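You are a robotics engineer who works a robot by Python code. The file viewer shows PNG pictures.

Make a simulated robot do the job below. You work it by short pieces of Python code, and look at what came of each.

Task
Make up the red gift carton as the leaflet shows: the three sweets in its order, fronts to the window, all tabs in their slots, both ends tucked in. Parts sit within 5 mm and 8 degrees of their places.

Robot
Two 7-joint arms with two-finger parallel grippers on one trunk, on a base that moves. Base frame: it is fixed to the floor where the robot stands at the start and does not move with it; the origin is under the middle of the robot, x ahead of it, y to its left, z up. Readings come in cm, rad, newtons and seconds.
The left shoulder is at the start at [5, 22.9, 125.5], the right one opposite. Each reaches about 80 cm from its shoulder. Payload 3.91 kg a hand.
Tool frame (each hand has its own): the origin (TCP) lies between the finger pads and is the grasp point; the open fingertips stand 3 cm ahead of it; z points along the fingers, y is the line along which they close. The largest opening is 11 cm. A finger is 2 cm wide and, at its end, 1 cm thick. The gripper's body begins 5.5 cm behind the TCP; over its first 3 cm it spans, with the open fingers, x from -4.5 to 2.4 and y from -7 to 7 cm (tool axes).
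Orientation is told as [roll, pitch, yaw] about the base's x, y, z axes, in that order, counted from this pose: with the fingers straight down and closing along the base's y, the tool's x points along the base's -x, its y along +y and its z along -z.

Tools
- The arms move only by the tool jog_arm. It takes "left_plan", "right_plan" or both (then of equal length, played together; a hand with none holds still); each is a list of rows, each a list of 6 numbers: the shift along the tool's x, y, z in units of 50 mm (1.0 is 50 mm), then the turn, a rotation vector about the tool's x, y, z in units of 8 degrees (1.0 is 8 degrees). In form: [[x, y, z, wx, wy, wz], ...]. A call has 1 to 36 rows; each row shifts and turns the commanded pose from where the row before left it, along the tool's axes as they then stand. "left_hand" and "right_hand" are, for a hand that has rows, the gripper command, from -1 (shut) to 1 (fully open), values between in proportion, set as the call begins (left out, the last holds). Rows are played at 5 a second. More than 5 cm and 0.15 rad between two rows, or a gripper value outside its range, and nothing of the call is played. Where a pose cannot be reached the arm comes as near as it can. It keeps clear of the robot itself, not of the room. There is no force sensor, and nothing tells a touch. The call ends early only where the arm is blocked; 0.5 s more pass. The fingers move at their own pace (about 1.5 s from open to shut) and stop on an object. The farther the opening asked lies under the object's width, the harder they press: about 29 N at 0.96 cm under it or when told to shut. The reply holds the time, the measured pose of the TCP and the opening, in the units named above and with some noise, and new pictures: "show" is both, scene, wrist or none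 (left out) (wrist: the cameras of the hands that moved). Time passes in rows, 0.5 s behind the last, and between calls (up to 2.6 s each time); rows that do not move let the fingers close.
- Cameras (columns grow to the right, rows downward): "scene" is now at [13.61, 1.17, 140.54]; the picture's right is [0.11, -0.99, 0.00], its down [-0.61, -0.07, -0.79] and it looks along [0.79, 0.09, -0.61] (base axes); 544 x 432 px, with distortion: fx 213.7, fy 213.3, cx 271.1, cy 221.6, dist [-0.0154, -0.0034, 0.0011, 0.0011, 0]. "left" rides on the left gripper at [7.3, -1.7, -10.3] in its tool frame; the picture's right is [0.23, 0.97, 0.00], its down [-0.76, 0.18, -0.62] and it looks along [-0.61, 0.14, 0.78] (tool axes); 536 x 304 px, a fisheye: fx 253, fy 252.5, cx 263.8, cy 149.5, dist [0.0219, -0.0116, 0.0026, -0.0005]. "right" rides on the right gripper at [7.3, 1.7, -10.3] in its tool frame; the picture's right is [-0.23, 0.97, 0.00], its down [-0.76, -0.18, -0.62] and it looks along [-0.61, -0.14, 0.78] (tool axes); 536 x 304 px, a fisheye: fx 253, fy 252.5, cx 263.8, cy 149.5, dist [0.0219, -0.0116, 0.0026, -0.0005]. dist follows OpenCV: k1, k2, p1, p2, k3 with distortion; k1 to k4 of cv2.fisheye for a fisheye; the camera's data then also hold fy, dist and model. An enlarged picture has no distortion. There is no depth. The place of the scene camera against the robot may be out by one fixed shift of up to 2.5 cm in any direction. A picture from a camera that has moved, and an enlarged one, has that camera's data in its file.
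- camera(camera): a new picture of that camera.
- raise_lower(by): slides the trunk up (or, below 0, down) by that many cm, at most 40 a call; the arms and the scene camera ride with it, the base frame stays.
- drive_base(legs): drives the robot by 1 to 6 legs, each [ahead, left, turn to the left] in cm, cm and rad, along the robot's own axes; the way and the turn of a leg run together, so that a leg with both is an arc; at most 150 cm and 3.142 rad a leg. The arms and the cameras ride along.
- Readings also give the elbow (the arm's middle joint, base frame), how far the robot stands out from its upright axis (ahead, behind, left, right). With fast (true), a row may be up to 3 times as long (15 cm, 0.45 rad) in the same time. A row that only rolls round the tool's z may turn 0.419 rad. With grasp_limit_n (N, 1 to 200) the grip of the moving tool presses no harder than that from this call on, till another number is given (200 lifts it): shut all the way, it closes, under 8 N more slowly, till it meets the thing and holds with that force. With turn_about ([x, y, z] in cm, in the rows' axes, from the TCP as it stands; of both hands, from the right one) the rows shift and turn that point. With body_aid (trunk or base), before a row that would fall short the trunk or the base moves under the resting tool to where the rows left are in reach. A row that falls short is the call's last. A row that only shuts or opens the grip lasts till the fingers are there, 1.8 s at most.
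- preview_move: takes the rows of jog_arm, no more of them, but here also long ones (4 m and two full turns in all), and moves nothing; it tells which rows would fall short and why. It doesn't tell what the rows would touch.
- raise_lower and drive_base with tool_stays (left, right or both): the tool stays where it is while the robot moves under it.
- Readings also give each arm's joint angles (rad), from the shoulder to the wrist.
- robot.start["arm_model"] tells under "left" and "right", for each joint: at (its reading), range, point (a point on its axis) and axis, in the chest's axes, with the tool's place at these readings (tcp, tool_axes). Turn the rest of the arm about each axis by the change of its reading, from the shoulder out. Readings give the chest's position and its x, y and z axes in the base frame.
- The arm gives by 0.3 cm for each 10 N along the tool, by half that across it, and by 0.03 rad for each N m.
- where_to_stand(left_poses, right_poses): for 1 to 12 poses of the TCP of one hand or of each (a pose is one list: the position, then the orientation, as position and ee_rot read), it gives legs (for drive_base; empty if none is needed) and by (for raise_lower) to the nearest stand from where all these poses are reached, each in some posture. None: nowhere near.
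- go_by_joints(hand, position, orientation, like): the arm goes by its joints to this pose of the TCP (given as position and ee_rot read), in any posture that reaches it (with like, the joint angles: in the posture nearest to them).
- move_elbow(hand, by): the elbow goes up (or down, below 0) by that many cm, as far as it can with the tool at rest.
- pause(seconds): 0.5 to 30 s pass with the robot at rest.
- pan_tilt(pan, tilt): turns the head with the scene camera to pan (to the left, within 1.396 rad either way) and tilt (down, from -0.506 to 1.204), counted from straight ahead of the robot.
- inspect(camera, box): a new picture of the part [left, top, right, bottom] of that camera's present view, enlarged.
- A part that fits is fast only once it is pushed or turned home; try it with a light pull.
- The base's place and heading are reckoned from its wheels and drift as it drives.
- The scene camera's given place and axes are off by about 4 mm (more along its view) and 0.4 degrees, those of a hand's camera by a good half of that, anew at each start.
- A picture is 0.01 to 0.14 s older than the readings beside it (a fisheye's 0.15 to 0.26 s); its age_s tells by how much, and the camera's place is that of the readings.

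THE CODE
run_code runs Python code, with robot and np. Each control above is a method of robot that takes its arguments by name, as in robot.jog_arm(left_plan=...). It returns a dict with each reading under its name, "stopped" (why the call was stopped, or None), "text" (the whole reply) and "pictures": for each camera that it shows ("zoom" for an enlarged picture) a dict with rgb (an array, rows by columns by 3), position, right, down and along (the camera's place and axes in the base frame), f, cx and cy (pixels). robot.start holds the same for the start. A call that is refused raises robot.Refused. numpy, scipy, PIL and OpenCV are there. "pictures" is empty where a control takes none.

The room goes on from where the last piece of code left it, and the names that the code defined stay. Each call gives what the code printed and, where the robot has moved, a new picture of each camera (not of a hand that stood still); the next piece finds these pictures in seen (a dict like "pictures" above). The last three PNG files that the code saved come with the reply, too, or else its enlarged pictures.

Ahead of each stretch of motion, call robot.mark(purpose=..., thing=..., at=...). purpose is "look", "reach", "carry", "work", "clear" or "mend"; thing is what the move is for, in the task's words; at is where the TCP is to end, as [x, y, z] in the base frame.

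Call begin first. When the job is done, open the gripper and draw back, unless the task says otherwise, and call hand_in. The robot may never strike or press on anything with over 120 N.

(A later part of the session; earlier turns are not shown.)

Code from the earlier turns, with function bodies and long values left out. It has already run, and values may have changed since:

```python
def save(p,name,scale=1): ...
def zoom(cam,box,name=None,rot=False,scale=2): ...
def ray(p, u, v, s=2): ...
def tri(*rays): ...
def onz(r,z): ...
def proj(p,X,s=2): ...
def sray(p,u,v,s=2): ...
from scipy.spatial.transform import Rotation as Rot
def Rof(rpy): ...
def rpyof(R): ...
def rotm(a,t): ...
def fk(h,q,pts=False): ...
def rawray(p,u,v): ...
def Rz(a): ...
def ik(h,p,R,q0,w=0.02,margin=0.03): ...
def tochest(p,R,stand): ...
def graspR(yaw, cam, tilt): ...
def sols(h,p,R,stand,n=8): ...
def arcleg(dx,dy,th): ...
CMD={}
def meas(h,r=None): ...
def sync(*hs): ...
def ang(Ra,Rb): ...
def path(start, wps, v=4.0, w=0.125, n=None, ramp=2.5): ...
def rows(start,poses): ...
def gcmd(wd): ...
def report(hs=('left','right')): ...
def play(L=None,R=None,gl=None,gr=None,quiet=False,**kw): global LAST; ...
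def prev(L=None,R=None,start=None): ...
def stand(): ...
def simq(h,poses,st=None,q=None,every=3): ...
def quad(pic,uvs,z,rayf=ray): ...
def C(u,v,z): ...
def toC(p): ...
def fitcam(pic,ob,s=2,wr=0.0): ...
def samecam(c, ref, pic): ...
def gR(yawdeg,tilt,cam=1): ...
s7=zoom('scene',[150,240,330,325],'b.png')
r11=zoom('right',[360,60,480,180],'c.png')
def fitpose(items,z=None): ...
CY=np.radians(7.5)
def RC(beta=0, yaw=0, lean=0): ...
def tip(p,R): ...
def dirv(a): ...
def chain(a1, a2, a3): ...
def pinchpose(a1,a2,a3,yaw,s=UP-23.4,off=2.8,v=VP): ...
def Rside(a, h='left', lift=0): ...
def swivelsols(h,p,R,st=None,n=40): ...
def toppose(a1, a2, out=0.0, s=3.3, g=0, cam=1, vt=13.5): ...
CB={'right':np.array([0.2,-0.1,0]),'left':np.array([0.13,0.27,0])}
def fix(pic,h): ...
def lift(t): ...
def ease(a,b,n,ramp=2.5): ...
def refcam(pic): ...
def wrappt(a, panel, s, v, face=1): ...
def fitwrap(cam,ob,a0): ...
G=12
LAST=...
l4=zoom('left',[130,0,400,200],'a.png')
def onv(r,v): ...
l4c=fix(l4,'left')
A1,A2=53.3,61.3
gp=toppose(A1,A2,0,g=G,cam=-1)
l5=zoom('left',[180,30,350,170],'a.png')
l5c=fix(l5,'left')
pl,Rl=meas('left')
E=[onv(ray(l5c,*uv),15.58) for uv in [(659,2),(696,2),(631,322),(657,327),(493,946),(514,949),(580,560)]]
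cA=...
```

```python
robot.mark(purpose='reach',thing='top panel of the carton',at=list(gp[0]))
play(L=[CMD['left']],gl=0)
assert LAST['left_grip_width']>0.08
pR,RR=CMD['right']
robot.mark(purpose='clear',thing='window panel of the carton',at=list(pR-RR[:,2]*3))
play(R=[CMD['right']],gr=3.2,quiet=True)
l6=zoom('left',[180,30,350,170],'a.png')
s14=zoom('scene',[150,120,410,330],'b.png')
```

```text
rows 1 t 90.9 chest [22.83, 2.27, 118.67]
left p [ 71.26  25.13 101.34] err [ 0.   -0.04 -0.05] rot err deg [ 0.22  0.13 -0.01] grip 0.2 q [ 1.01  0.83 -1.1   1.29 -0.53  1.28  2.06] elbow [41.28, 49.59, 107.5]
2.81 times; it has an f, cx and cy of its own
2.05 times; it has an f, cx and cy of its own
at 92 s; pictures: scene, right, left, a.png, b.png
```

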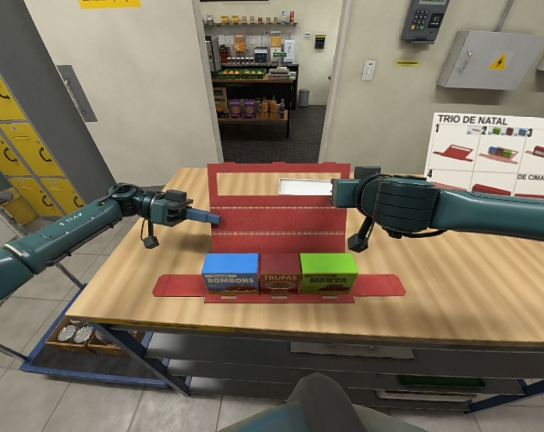

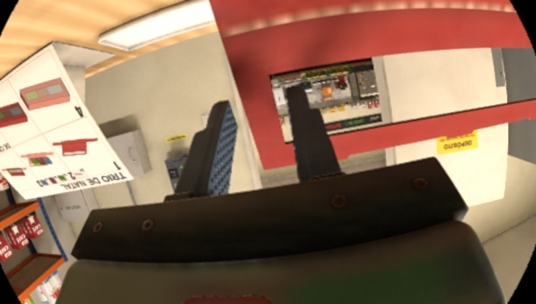

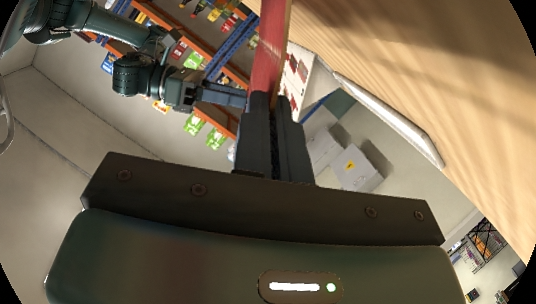

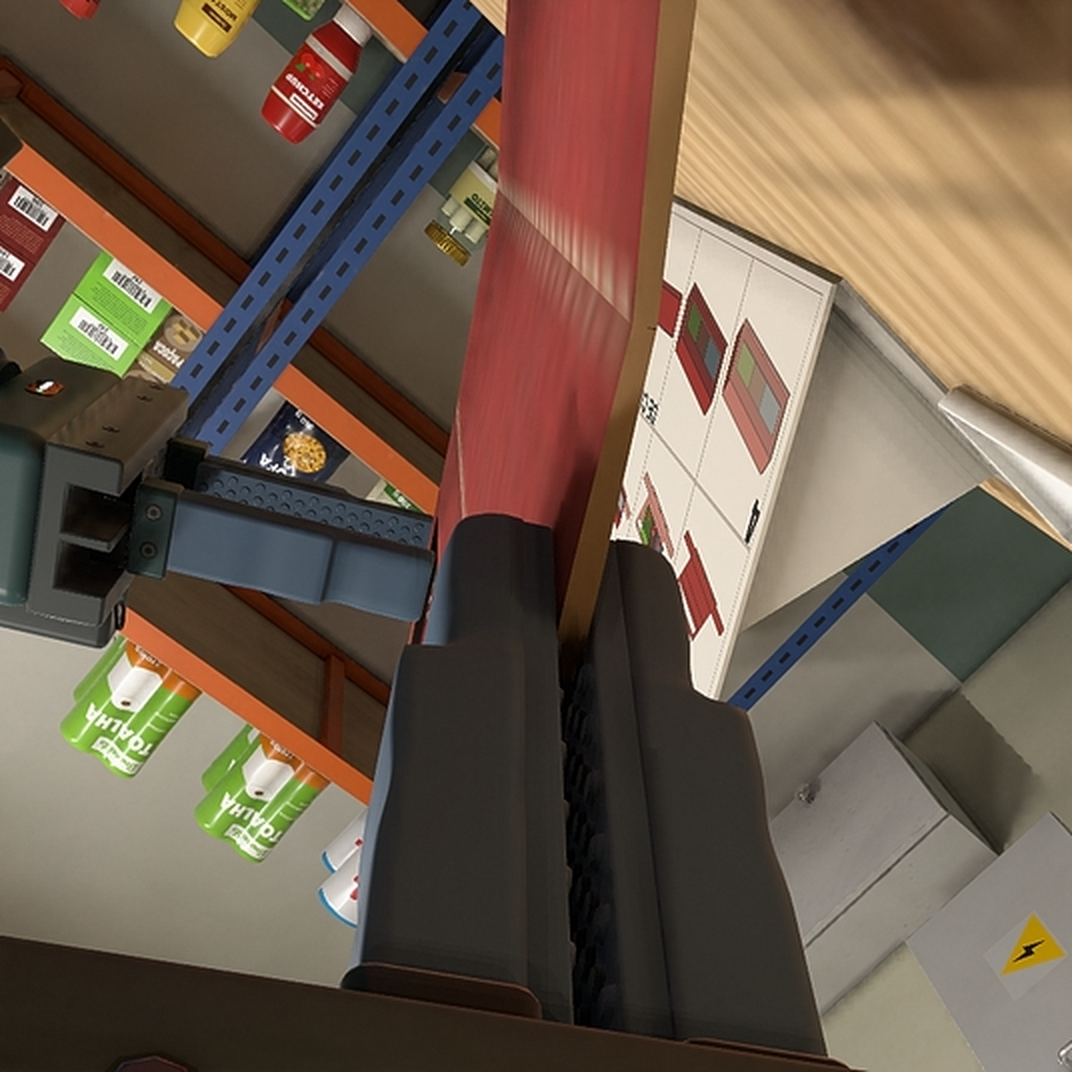

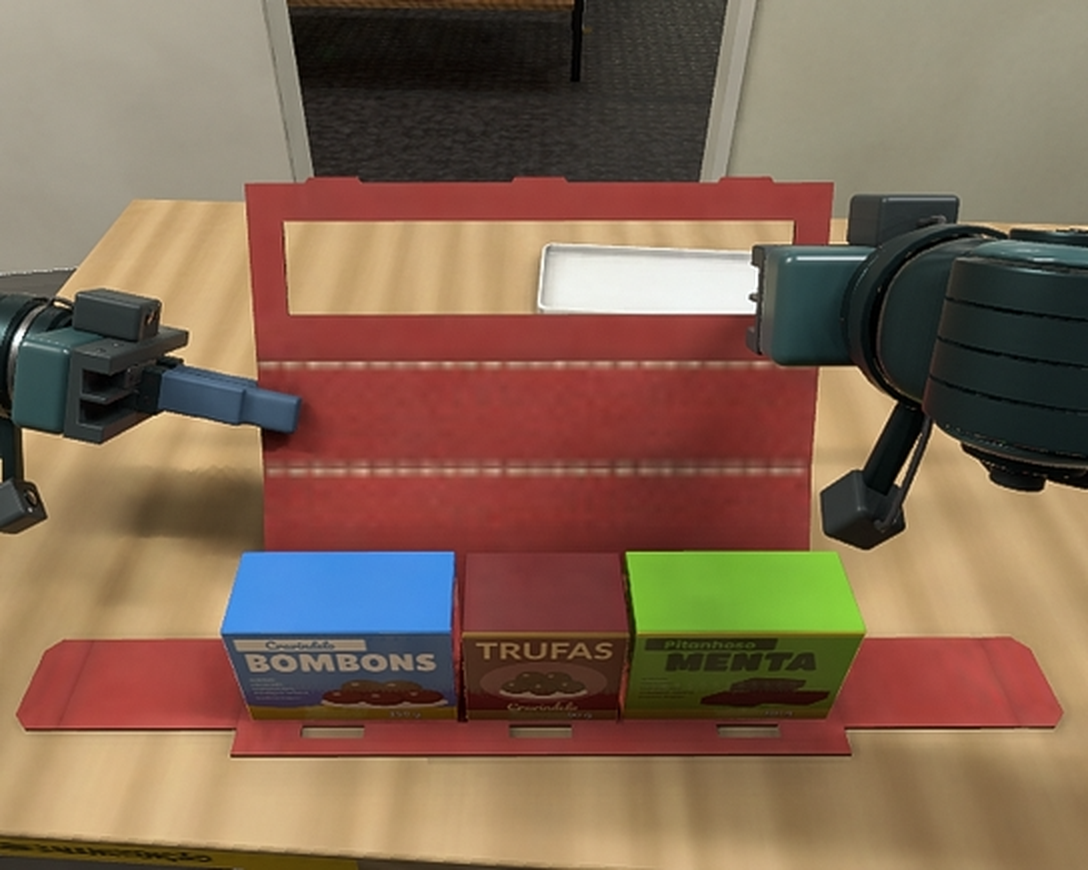

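```python
GP=CMD['left'];H1i=np.array([7.35,90.26]);H2i0=np.array([13.1,98.03]);LBi=np.linalg.norm(H2i0-H1i);A1=np.degrees(np.arctan2(*(H2i0-H1i)[::-1]));print(LBi,A1)
def rotv(deg): return Rz(CY)@Rot.from_euler('y',-deg,degrees=True).as_matrix()@Rz(-CY)
def held(a1,a2,dz=0,du=0):
    h=H1i+LBi*dirv(a1);Q=rotv(a2-A2)
    return C(h[0]+du,0,h[1]+dz)+Q@(GP[0]-C(H2i0[0],0,H2i0[1])),Q@GP[1]
def roll(t): return held(A1+(90-A1)*min(1,t*1.25),A2+(174-A2)*t)
pL=[CMD['left']]*9+[roll(t) for t in ease(0,1,19)]
pR_=path(CMD['right'],[(pR-RR[:,2]*3.0+C(0,-0.3,0)-C(0,0,0),RR,2),(C(7,-21,110),RC(42)),(C(0,-26,109),RC(12)),(C(-3,-26,108.5),RC(3))],w=0.11)
print(len(pR_),[toC(p[0])[1].round(1) for p in pR_])
simq('left',pL[8:],every=5);simq('right',pR_,every=3);prev(L=pL,R=pR_)
```

```text
9.666198839254236 53.49760593513595
14 [np.float64(-14.6), np.float64(-14.6), np.float64(-15.1), np.float64(-16.4), np.float64(-18.5), np.float64(-20.4), np.float64(-21.8), np.float64(-23.1), np.float64(-24.4), np.float64(-25.3), np.float64(-25.9), np.float64(-26.1), np.float64(-26.0), np.float64(-26.0)]
0 [ 71.26  25.17 101.39] [ 1.01  0.83 -1.1   1.29 -0.53  1.28  2.06] 0.0 [ 41.34  49.6  107.65]
5 [ 68.12  24.76 102.82] [ 0.9   0.97 -0.99  1.56 -0.59  1.1   1.72] 0.0 [ 37.16  52.02 107.77]
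10 [ 63.76  24.18 103.09] [ 0.65  1.12 -0.82  1.84 -0.6   0.88  1.15] 0.0 [ 31.57  53.9  107.63]
15 [ 60.16  23.71 101.67] [ 0.29  1.15 -0.58  1.99 -0.53  0.76  0.43] 0.0 [ 26.9   53.99 106.15]
19 [ 59.79  23.66 100.44] [ 0.15  1.07 -0.45  1.96 -0.55  0.8   0.05] 0.0 [ 25.63  52.68 103.42]
0 [ 75.5   -5.56 109.13] [ 1.5   0.8  -1.54  2.23 -2.73  1.44 -1.65] 0.0 [ 55.97 -37.74 117.06]
3 [ 71.39  -7.96 110.18] [ 1.55  0.9  -1.47  2.36 -2.5   1.52 -1.69] 0.0 [ 54.28 -39.98 118.5 ]
6 [ 67.36 -13.92 109.93] [ 1.62  1.1  -1.37  2.39 -2.01  1.52 -1.88] 0.0 [ 49.52 -44.46 119.91]
9 [ 63.78 -17.94 109.34] [ 1.66  1.2  -1.33  2.32 -1.64  1.63 -2.04] 0.0 [ 47.01 -46.18 120.31]
12 [ 59.33 -19.24 108.57] [ 1.67  1.21 -1.33  2.3  -1.39  1.76 -2.05] 0.0 [ 46.69 -46.37 120.38]
13 [ 58.89 -19.26 108.5 ] [ 1.67  1.21 -1.33  2.3  -1.37  1.77 -2.04] 0.0 [ 46.69 -46.37 120.37]
every row is in reach
at 92 s; pictures: scene
```

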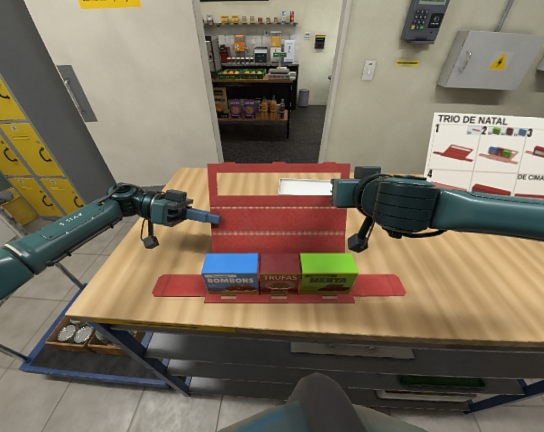

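```python
pL=[CMD['left']]*8+[roll(t) for t in ease(0,0.6,12)]
robot.mark(purpose='work',thing='wrap of the carton',at=list(roll(1)[0]))
play(L=pL,R=pR_)
s15=zoom('scene',[150,150,410,350],'b.png')
l7=zoom('left',[130,0,400,200],'a.png')
```

```text
rows 20 t 95.8 chest [22.66, 2.37, 118.46]
left p [ 62.81  24.06 102.89] err [ 0.02  0.   -0.01] rot err deg [-0.18 -0.08  0.31] grip 0.2 q [ 0.58  1.14 -0.77  1.89 -0.58  0.84  0.99] elbow [30.42, 54.4, 107.63]
right p [ 58.89 -19.33 108.41] err [ 0.   -0.07 -0.09] rot err deg [ 0.12 -0.02  0.18] grip 3.16 q [ 1.68  1.22 -1.34  2.29 -1.36  1.76 -2.05] elbow [46.47, -46.34, 120.49]
2.07 times; it has an f, cx and cy of its own
1.57 times; it has an f, cx and cy of its own
at 96 s; pictures: scene, right, left, b.png, a.png
```

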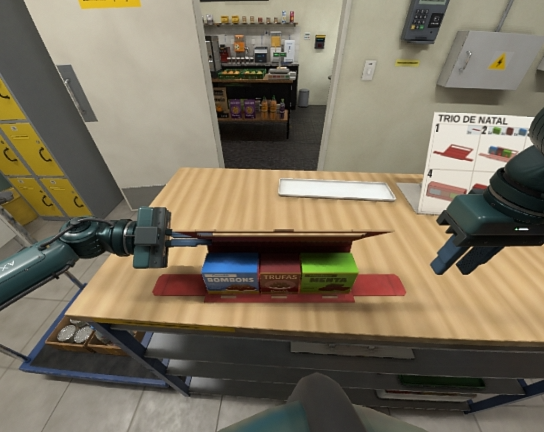

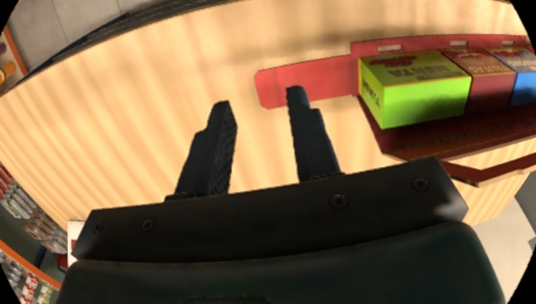

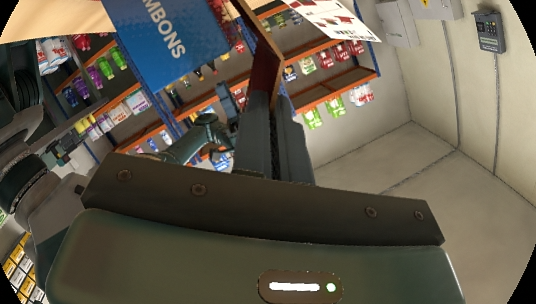

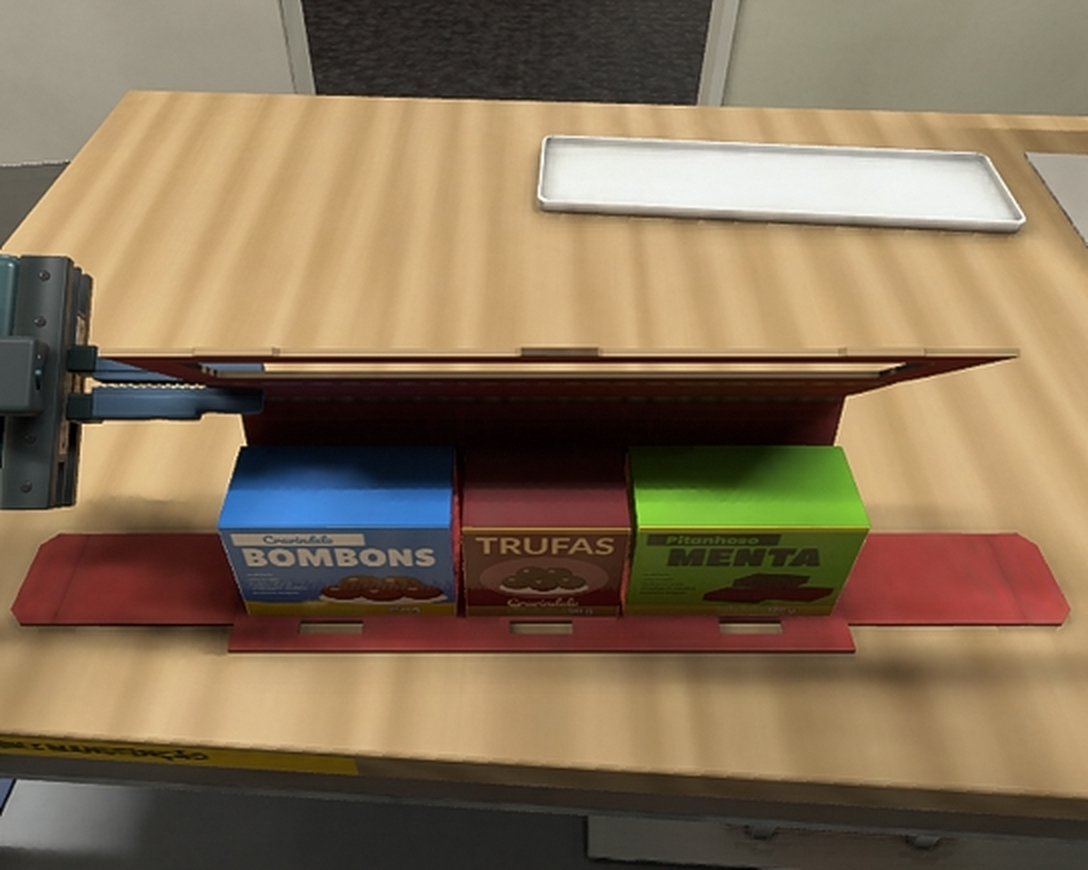

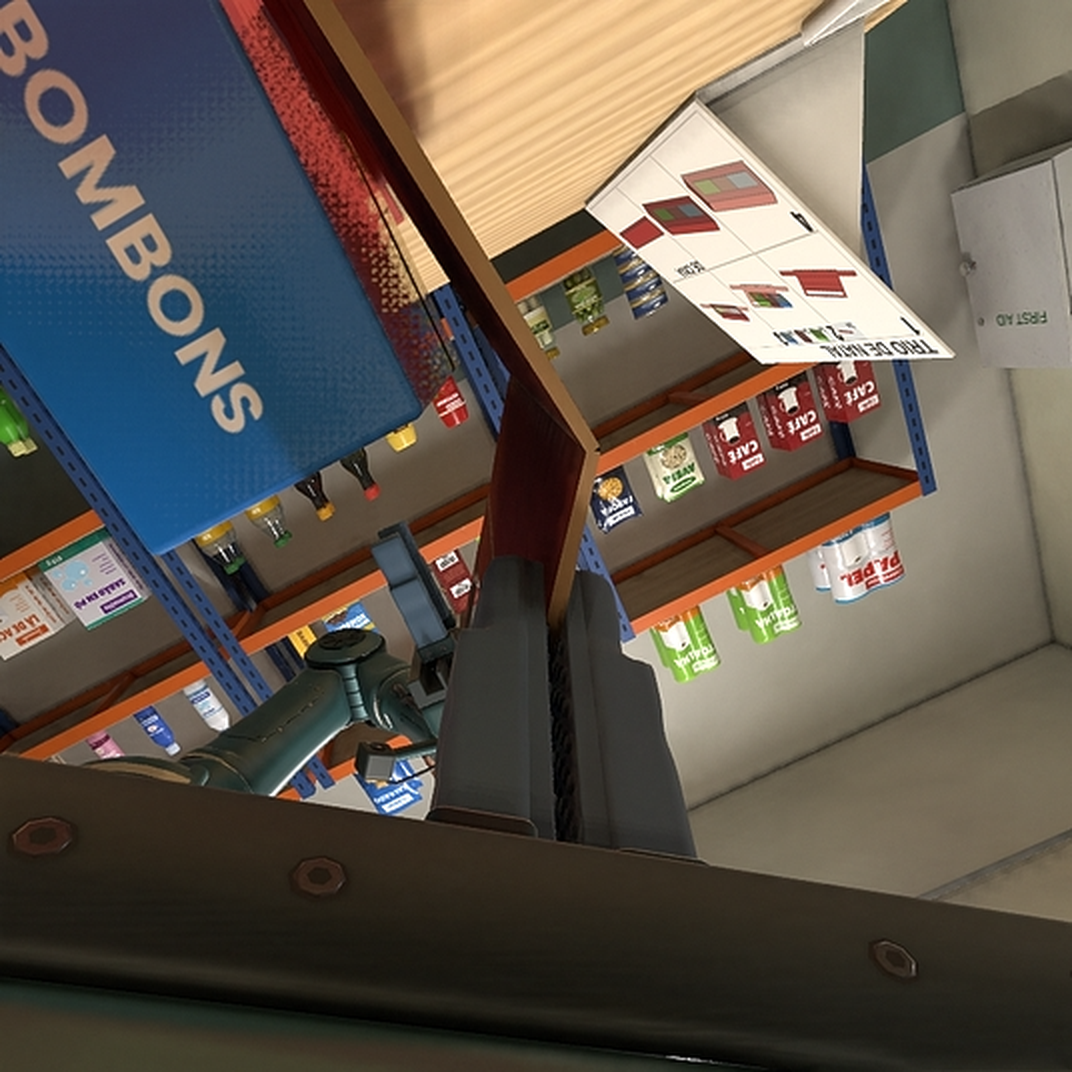

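```python
c15=refcam(s15);print([onz(ray(c15,*uv),0) for uv in [(228,650),(855,649)]])
l7c=fix(l7,'left')
E=[onv(ray(l7c,*uv),15.58) for uv in [(300,2),(584,453),(327,2),(596,447),(590,452)]];print(E,np.degrees(np.arctan2(*(E[1]-E[0])[[2,0]])))
S=[onv(ray(l7c,*uv),15.35) for uv in [(216,2),(423,410),(155,556)]];print(S,np.degrees(np.arctan2(*(S[1]-S[0])[[2,0]])))
print(H1i+LBi*dirv(A1+(90-A1)*.75),A1+(90-A1)*.75)
```

```text
[array([-0.01, 16.03,  0.  ]), array([ -0.14, -15.93,   0.  ])]
[array([ 7.78, 15.58, 93.81]), array([ 8.71, 15.58, 99.78]), array([ 8.06, 15.58, 93.94]), array([ 8.91, 15.58, 99.79]), array([ 8.8 , 15.58, 99.81])] 81.1456203009172
[array([ 6.89, 15.35, 93.31]), array([ 6.88, 15.35, 98.25]), array([ 2.18, 15.35, 98.24])] 90.16077702611707
[ 8.88 99.8 ] 80.87440148378398
at 96 s; pictures: none, as the robot has not moved
```

```python
H1i=np.array([7.35,90.13]);H2i0=np.array([13.21,97.97]);LBi=np.linalg.norm(H2i0-H1i);A1=np.degrees(np.arctan2(*(H2i0-H1i)[::-1]));LT=6.08;LB=LBi;LF=9.65;H1=H1i
print(LBi,A1,toC(roll(0.6)[0]),toC(CMD['left'][0]))
H3=chain(90,174,174)[1];print(H3)
def pushpose(a3,beta,s=8.4,gap=0,v=-7,h3=None):
    h3=H3 if h3 is None else h3
    E=h3+s*dirv(a3)+(0.13+gap)*dirv(a3-90);R=RC(beta)
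    return C(E[0],v,E[1])+R[:,0]*0.95-R[:,2]*3,R
pL=[roll(t) for t in ease(0.6,1,9)]
pR_=[CMD['right']]*6+path(CMD['right'],[(C(-6.5,-14,108.3),RC(0)),pushpose(174,0,gap=2.2)],v=3.5)
print([toC(p[0]).round(1) for p in pR_])
arc=[pushpose(174+96*t,30*t) for t in np.linspace(0,1,13)]
simq('right',pR_+arc,every=4);prev(L=pL,R=pR_+arc)
```

```text
9.788013077228701 53.22376108481375 [  6.46  16.43 102.81] [  6.52  16.43 102.9 ]
[  1.3  100.55]
[array([ -3. , -26. , 108.5]), array([ -3. , -26. , 108.5]), array([ -3. , -26. , 108.5]), array([ -3. , -26. , 108.5]), array([ -3. , -26. , 108.5]), array([ -3. , -26. , 108.5]), array([ -3.2, -25.3, 108.5]), array([ -3.9, -23.3, 108.5]), array([ -5. , -19.9, 108.4]), array([ -5.9, -16.5, 108.4]), array([ -6.7, -13.1, 108.2]), array([ -7.3,  -9.7, 107.5]), array([ -7.7,  -7.7, 107. ]), array([ -7.8,  -7. , 106.7])]
0 [ 58.89 -19.26 108.5 ] [ 1.68  1.21 -1.34  2.29 -1.36  1.77 -2.05] 0.0 [ 46.49 -46.28 120.36]
4 [ 58.89 -19.26 108.5 ] [ 1.68  1.21 -1.34  2.29 -1.36  1.77 -2.05] 0.0 [ 46.49 -46.28 120.36]
8 [ 56.12 -13.47 108.45] [ 1.71  1.02 -1.35  2.34 -1.31  1.75 -1.79] 0.0 [ 51.25 -42.65 121.35]
12 [ 51.88  -1.7  106.95] [ 1.72  0.55 -1.42  2.29 -1.32  1.66 -1.39] 0.0 [ 59.19 -30.71 122.92]
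16 [ 51.25  -1.1  102.13] [ 1.65  0.51 -1.54  2.37 -1.55  1.59 -1.29] 0.0 [ 59.83 -29.59 120.87]
20 [52.72 -0.91 97.68] [ 1.59  0.49 -1.69  2.42 -1.89  1.58 -1.2 ] 0.0 [ 60.17 -28.82 118.87]
24 [56.15 -0.46 94.83] [ 1.56  0.47 -1.83  2.39 -2.18  1.56 -1.18] 0.0 [ 60.26 -28.49 117.51]
26 [58.24 -0.18 94.28] [ 1.55  0.47 -1.87  2.36 -2.3   1.56 -1.18] 0.0 [ 60.27 -28.44 117.3 ]
every row is in reach
at 96 s; pictures: scene
```

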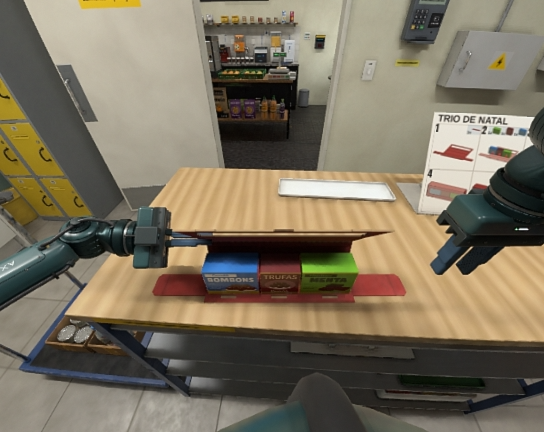

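```python
robot.mark(purpose='work',thing='wrap of the carton',at=list(roll(1)[0]))
play(L=pL,R=pR_,gr=0)
s16=zoom('scene',[150,190,410,390],'b.png')
l8=zoom('left',[130,0,400,200],'a.png')
r19=zoom('right',[140,0,400,200],'c.png')
```

```text
rows 14 t 99.1 chest [22.83, 2.35, 118.59]
left p [ 59.73  23.6  100.43] err [-0.05 -0.06  0.12] rot err deg [-0.19 -0.15 -0.08] grip 0.2 q [ 0.15  1.07 -0.47  1.96 -0.53  0.79  0.04] elbow [25.65, 52.65, 103.49]
right p [ 51.64  -0.91 106.52] err [-0.05  0.13 -0.23] rot err deg [-0.1  -0.13  0.01] grip 0.0 q [ 1.71  0.52 -1.43  2.28 -1.34  1.65 -1.36] elbow [59.78, -29.62, 122.65]
2.06 times; it has an f, cx and cy of its own
1.57 times; it has an f, cx and cy of its own
1.64 times; it has an f, cx and cy of its own
at 99 s; pictures: scene, right, left, b.png, a.png, c.png
```

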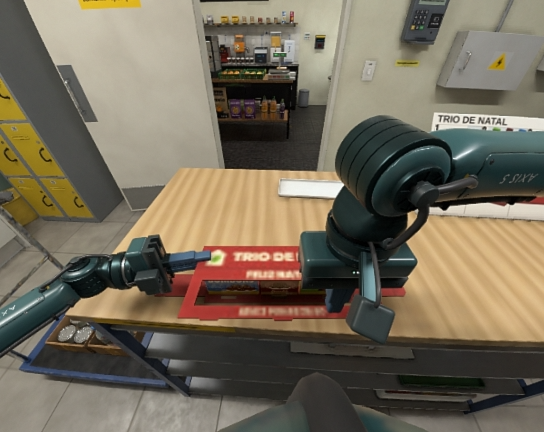

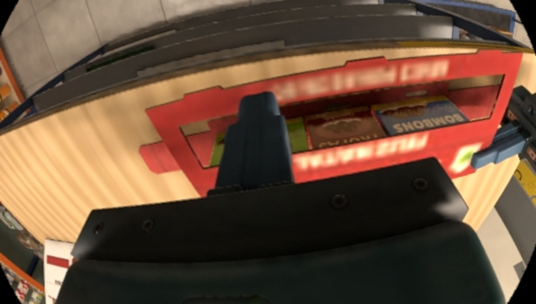

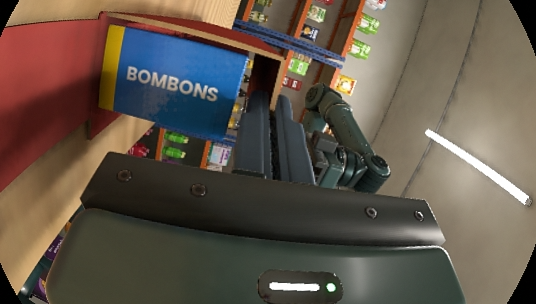

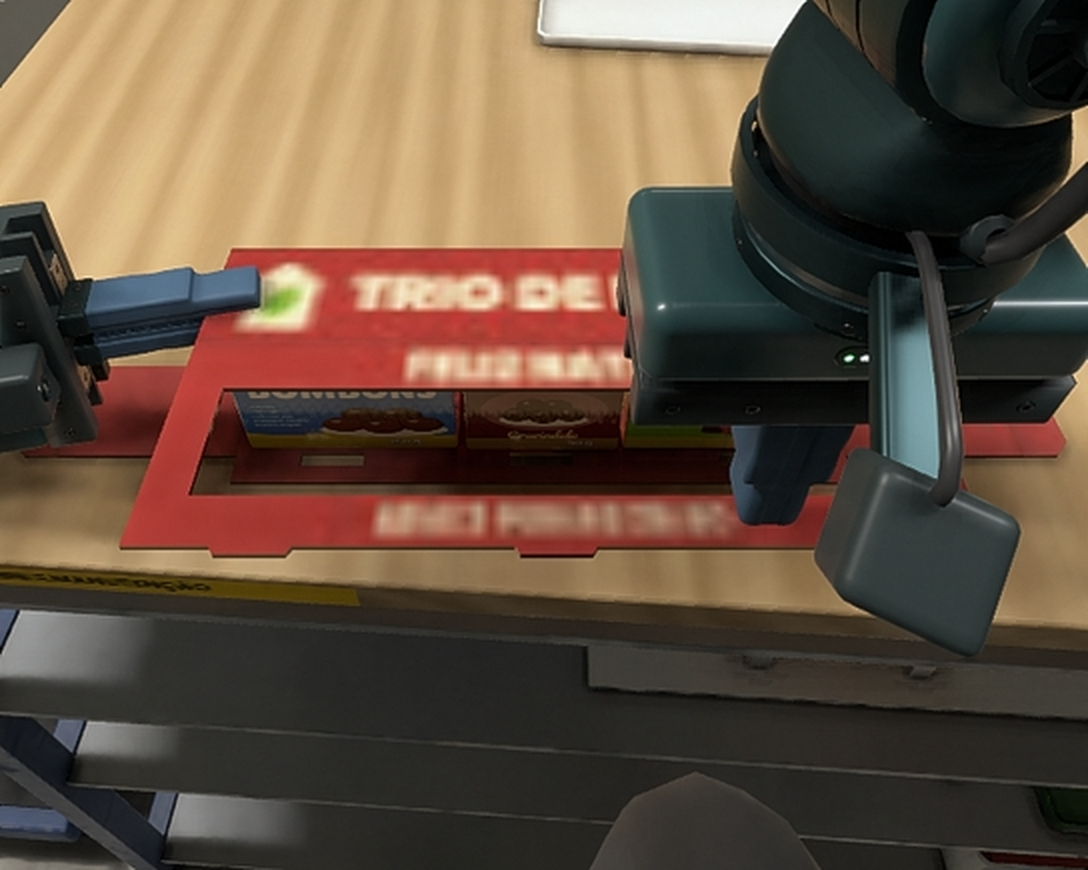

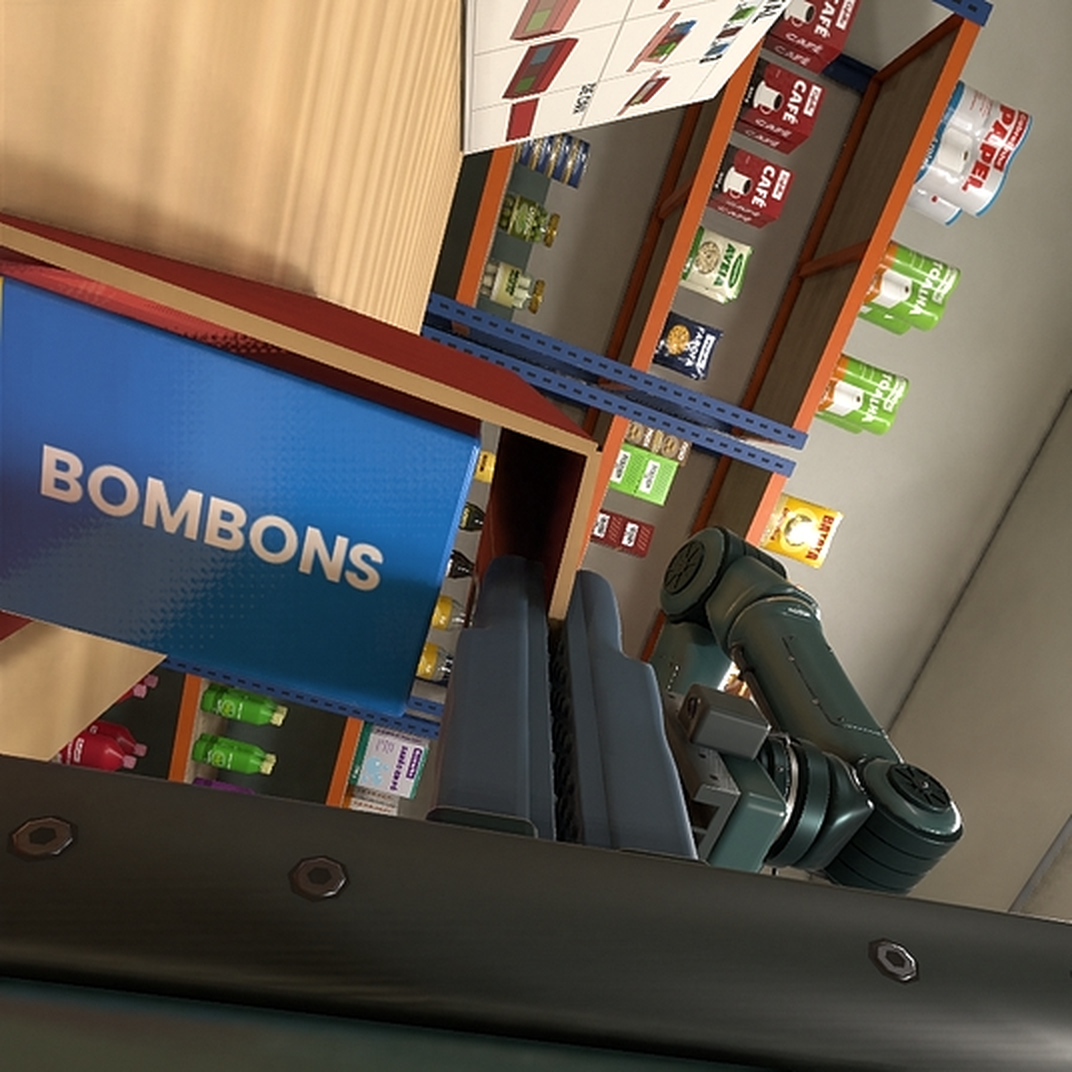

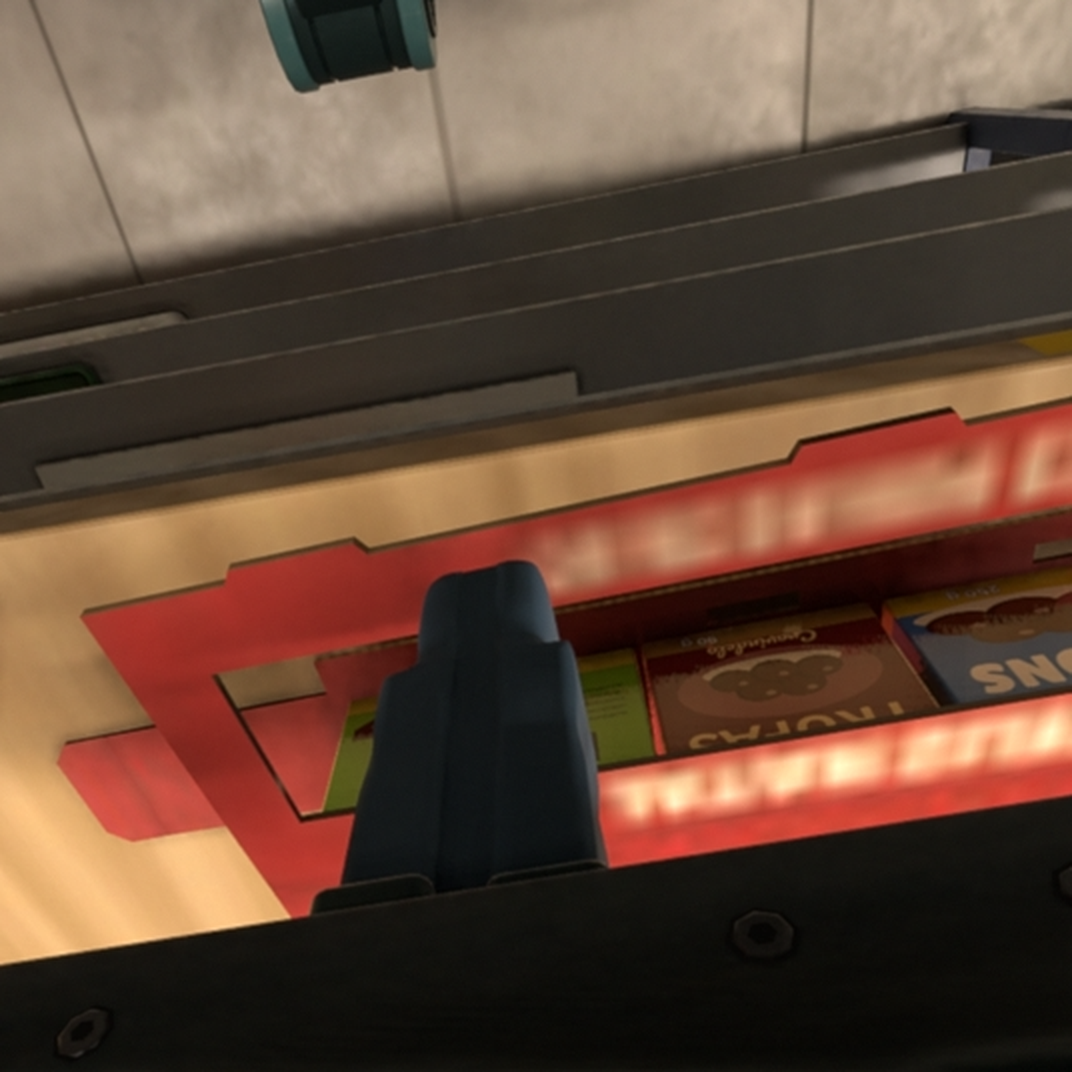

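```python
r19c=fix(r19,'right');l8c=fix(l8,'left')
print('front',[onv(ray(r19c,*uv),v) for uv,v in [((83,613),-15.58),((214,675),-13.72),((303,821),-13.72)]], 'base FR',toC(onz(ray(r19c,314,657),90.26)))
print('H2',onv(ray(l8c,591,452),15.58),'back',onv(ray(l8c,0,235),15.58),'blue',[onv(ray(l8c,*uv),15.35) for uv in [(479,437),(405,717),(2,279)]])
c16=refcam(s16);print([onz(ray(c16,*uv),0) for uv in [(230,483),(303,455)]])
t_end=(258-174)/96
arc=path(CMD['right'],[pushpose(174+96*t,30*t) for t in np.linspace(0,t_end,9)],v=1.3,w=0.08)
robot.mark(purpose='work',thing='window panel of the carton',at=list(pushpose(270,30)[0]))
play(R=arc)
s17=zoom('scene',[170,220,370,340],'b.png')
l9=zoom('left',[70,40,260,170],'a.png')
r20=zoom('right',[140,0,400,200],'c.png')
```

```text
front [array([ -8.7 , -15.58, 101.55]), array([ -6.59, -13.72, 101.37]), array([ -1.61, -13.72, 100.87])] base FR [ -0.44 -15.91  90.26]
H2 [ 7.22 15.58 99.88] back [ 7.26 15.58 91.75] blue [array([ 6.87, 15.35, 98.26]), array([ 2.13, 15.35, 98.39]), array([ 6.74, 15.35, 91.68])]
[array([-0.07, 16.05,  0.  ]), array([ 1.46, 12.57,  0.  ])]
rows 14 t 102.2 chest [22.83, 2.35, 118.59]
right p [56.65 -0.45 94.51] err [-0.01 -0.06 -0.12] rot err deg [-0.33  0.14  0.03] grip 0.0 q [ 1.54  0.47 -1.84  2.37 -2.22  1.57 -1.18] elbow [60.34, -28.36, 117.43]
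2.70 times; it has an f, cx and cy of its own
2.08 times; it has an f, cx and cy of its own
1.64 times; it has an f, cx and cy of its own
at 102 s; pictures: scene, right, b.png, a.png, c.png
```

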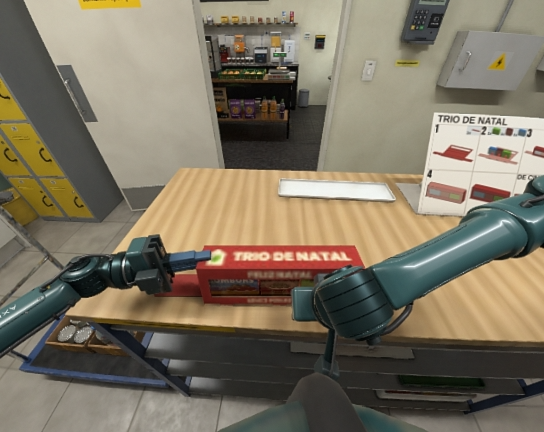

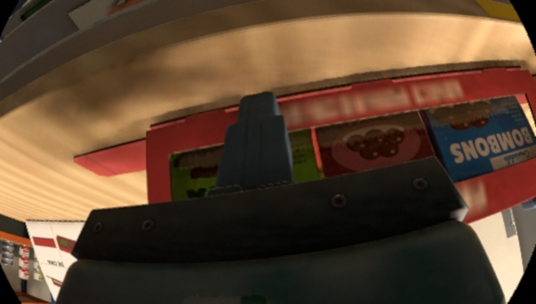

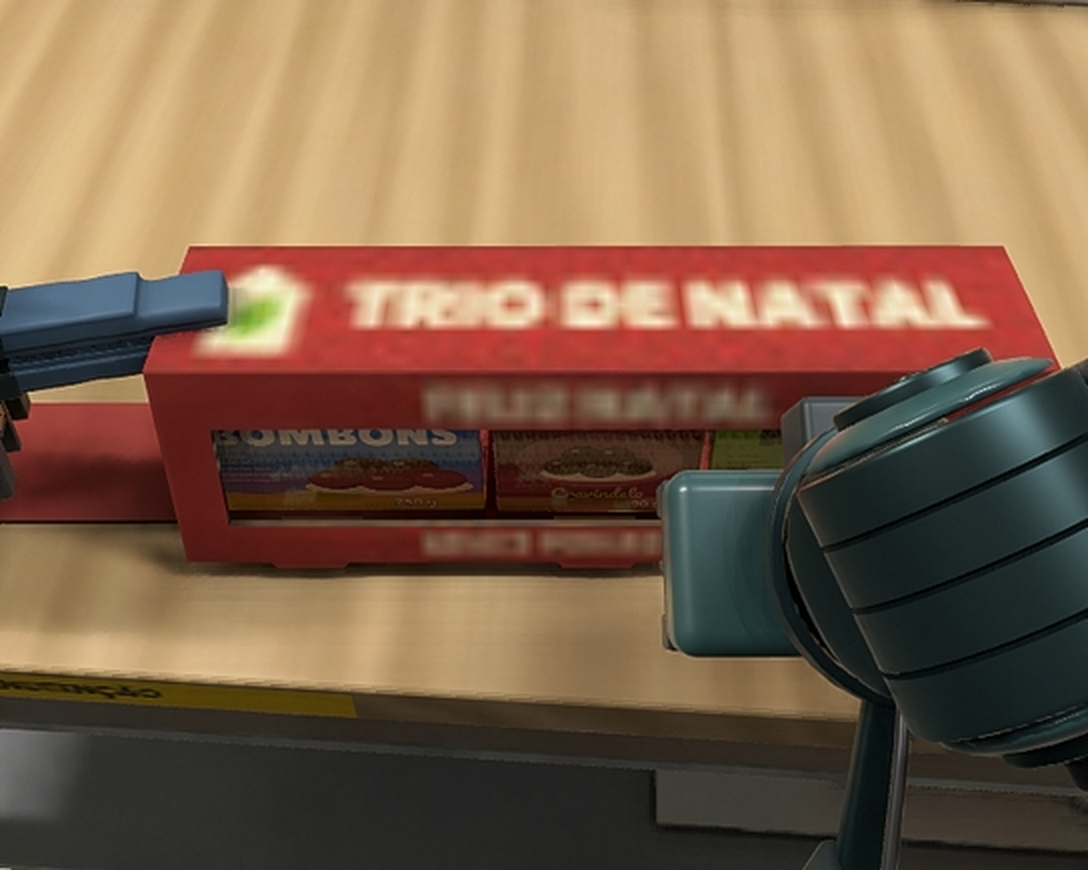

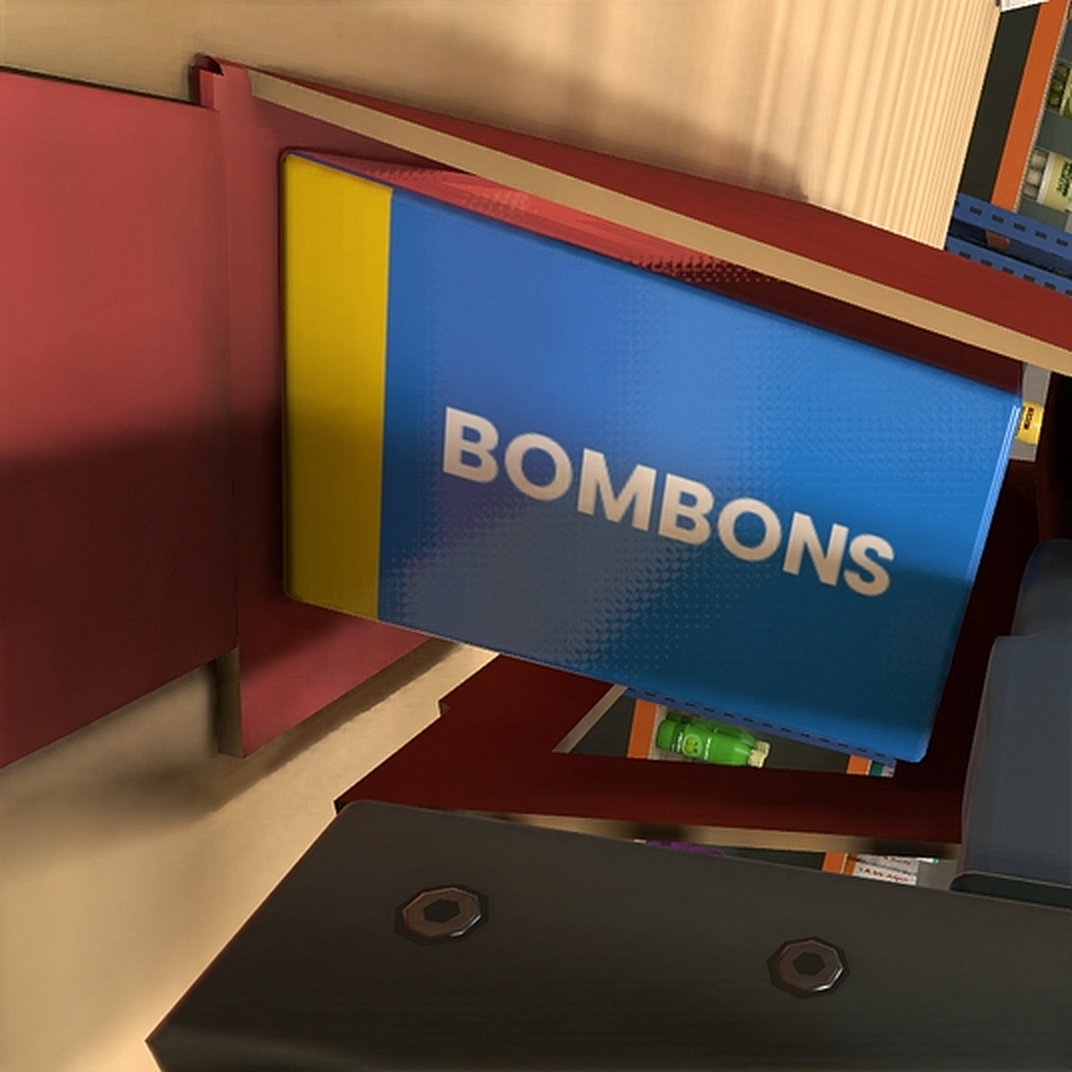

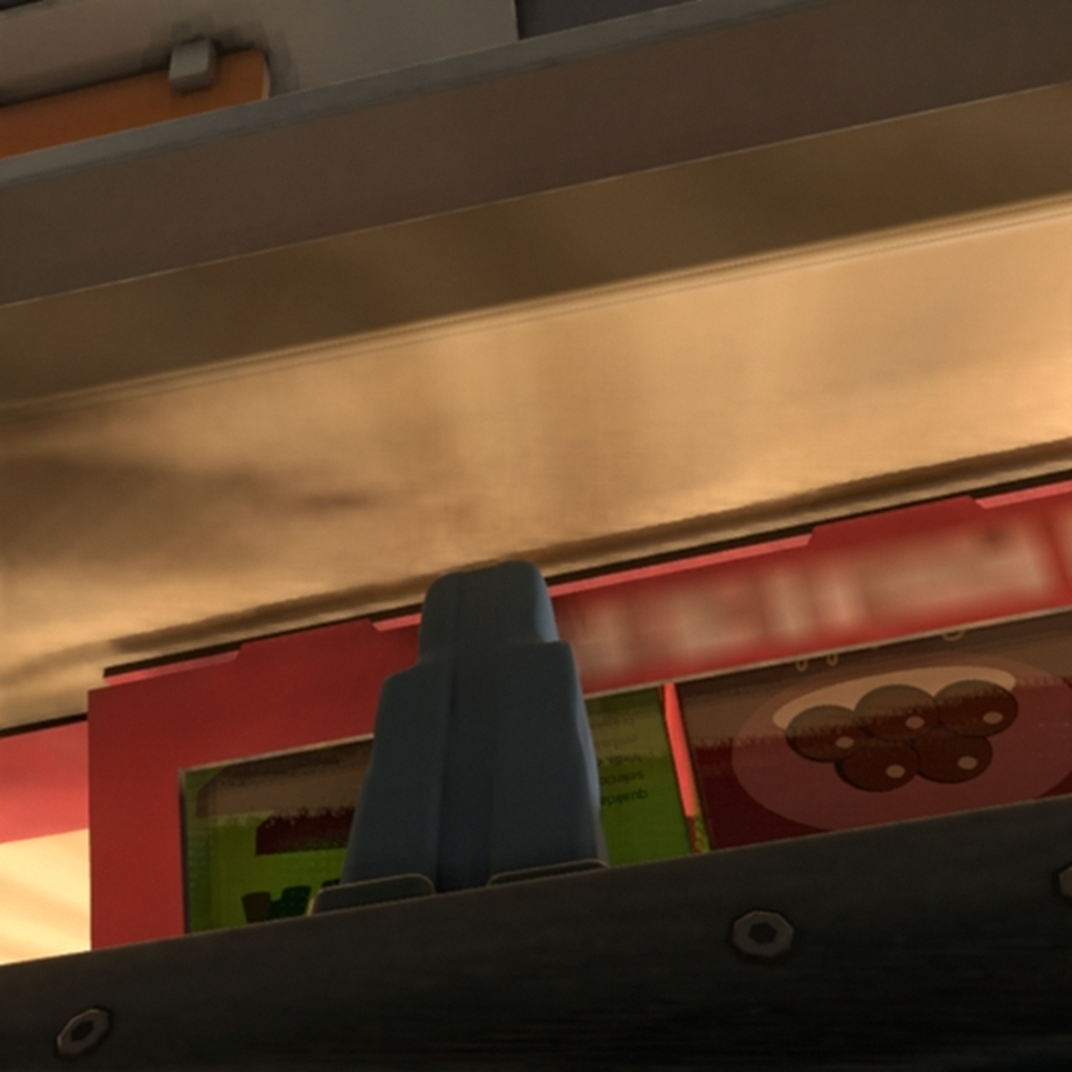

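```python
l9c=fix(l9,'left')
for n,uv,v in [('base FL top',(244,757),16.05),('base FL bottom',(220,752),16.05),('base BL top',(218,72),16.05),('base BL bottom',(196,68),16.05),('flap at hinge front',(236,648),16.05),('flap back',(218,110),16.05),('front corner inner',(334,800),15.58),('front edge inner',(960,845),15.58),('front edge inner',(640,823),15.58),('tab tip',(440,703),12.25),('tab root',(443,714),12.45),('back foot inner',(252,95),15.58),('back foot outer',(250,70),15.58),('blue foot front',(285,595),15.35),('blue foot back',(283,153),15.35)]:
    print(n,onv(ray(l9c,*uv),v))
print(toC(l9c['position']))
```

```text
base FL top [ 0.19 16.05 90.63]
base FL bottom [ 0.18 16.05 90.37]
base BL top [ 7.3  16.05 90.51]
base BL bottom [ 7.27 16.05 90.33]
flap at hinge front [ 1.59 16.05 90.56]
flap back [ 7.   16.05 90.5 ]
front corner inner [-0.43 15.58 91.37]
front edge inner [ 1.23 15.58 99.07]
front edge inner [ 0.34 15.58 95.04]
tab tip [-0.56 12.25 91.08]
tab root [-0.62 12.45 91.22]
back foot inner [ 7.18 15.58 90.5 ]
back foot outer [ 7.38 15.58 90.49]
blue foot front [ 2.06 15.35 90.67]
blue foot back [ 6.74 15.35 90.64]
[ 8.21 27.85 97.9 ]
at 102 s; pictures: none, as the robot has not moved
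```

```python
robot.mark(purpose='work',thing='window panel of the carton',at=list(pushpose(270,30)[0]))
play(R=[pushpose(a,30*(a-174)/96) for a in ease(258,269.7,5,1.5)])
s17=zoom('scene',[190,255,290,325],'b.png')
l9=zoom('left',[70,60,200,165],'a.png')
r20=zoom('right',[130,60,400,170],'c.png')
```

```text
rows 5 t 103.6 chest [22.83, 2.35, 118.59]
right p [58.37 -0.2  94.24] err [ 0.17 -0.01 -0.04] rot err deg [-0.01  0.11 -0.11] grip 0.0 q [ 1.54  0.47 -1.87  2.35 -2.31  1.56 -1.18] elbow [60.05, -28.47, 116.97]
5.41 times; it has an f, cx and cy of its own
2.84 times; it has an f, cx and cy of its own
1.72 times; it has an f, cx and cy of its own
at 104 s; pictures: scene, right, b.png, a.png, c.png
```

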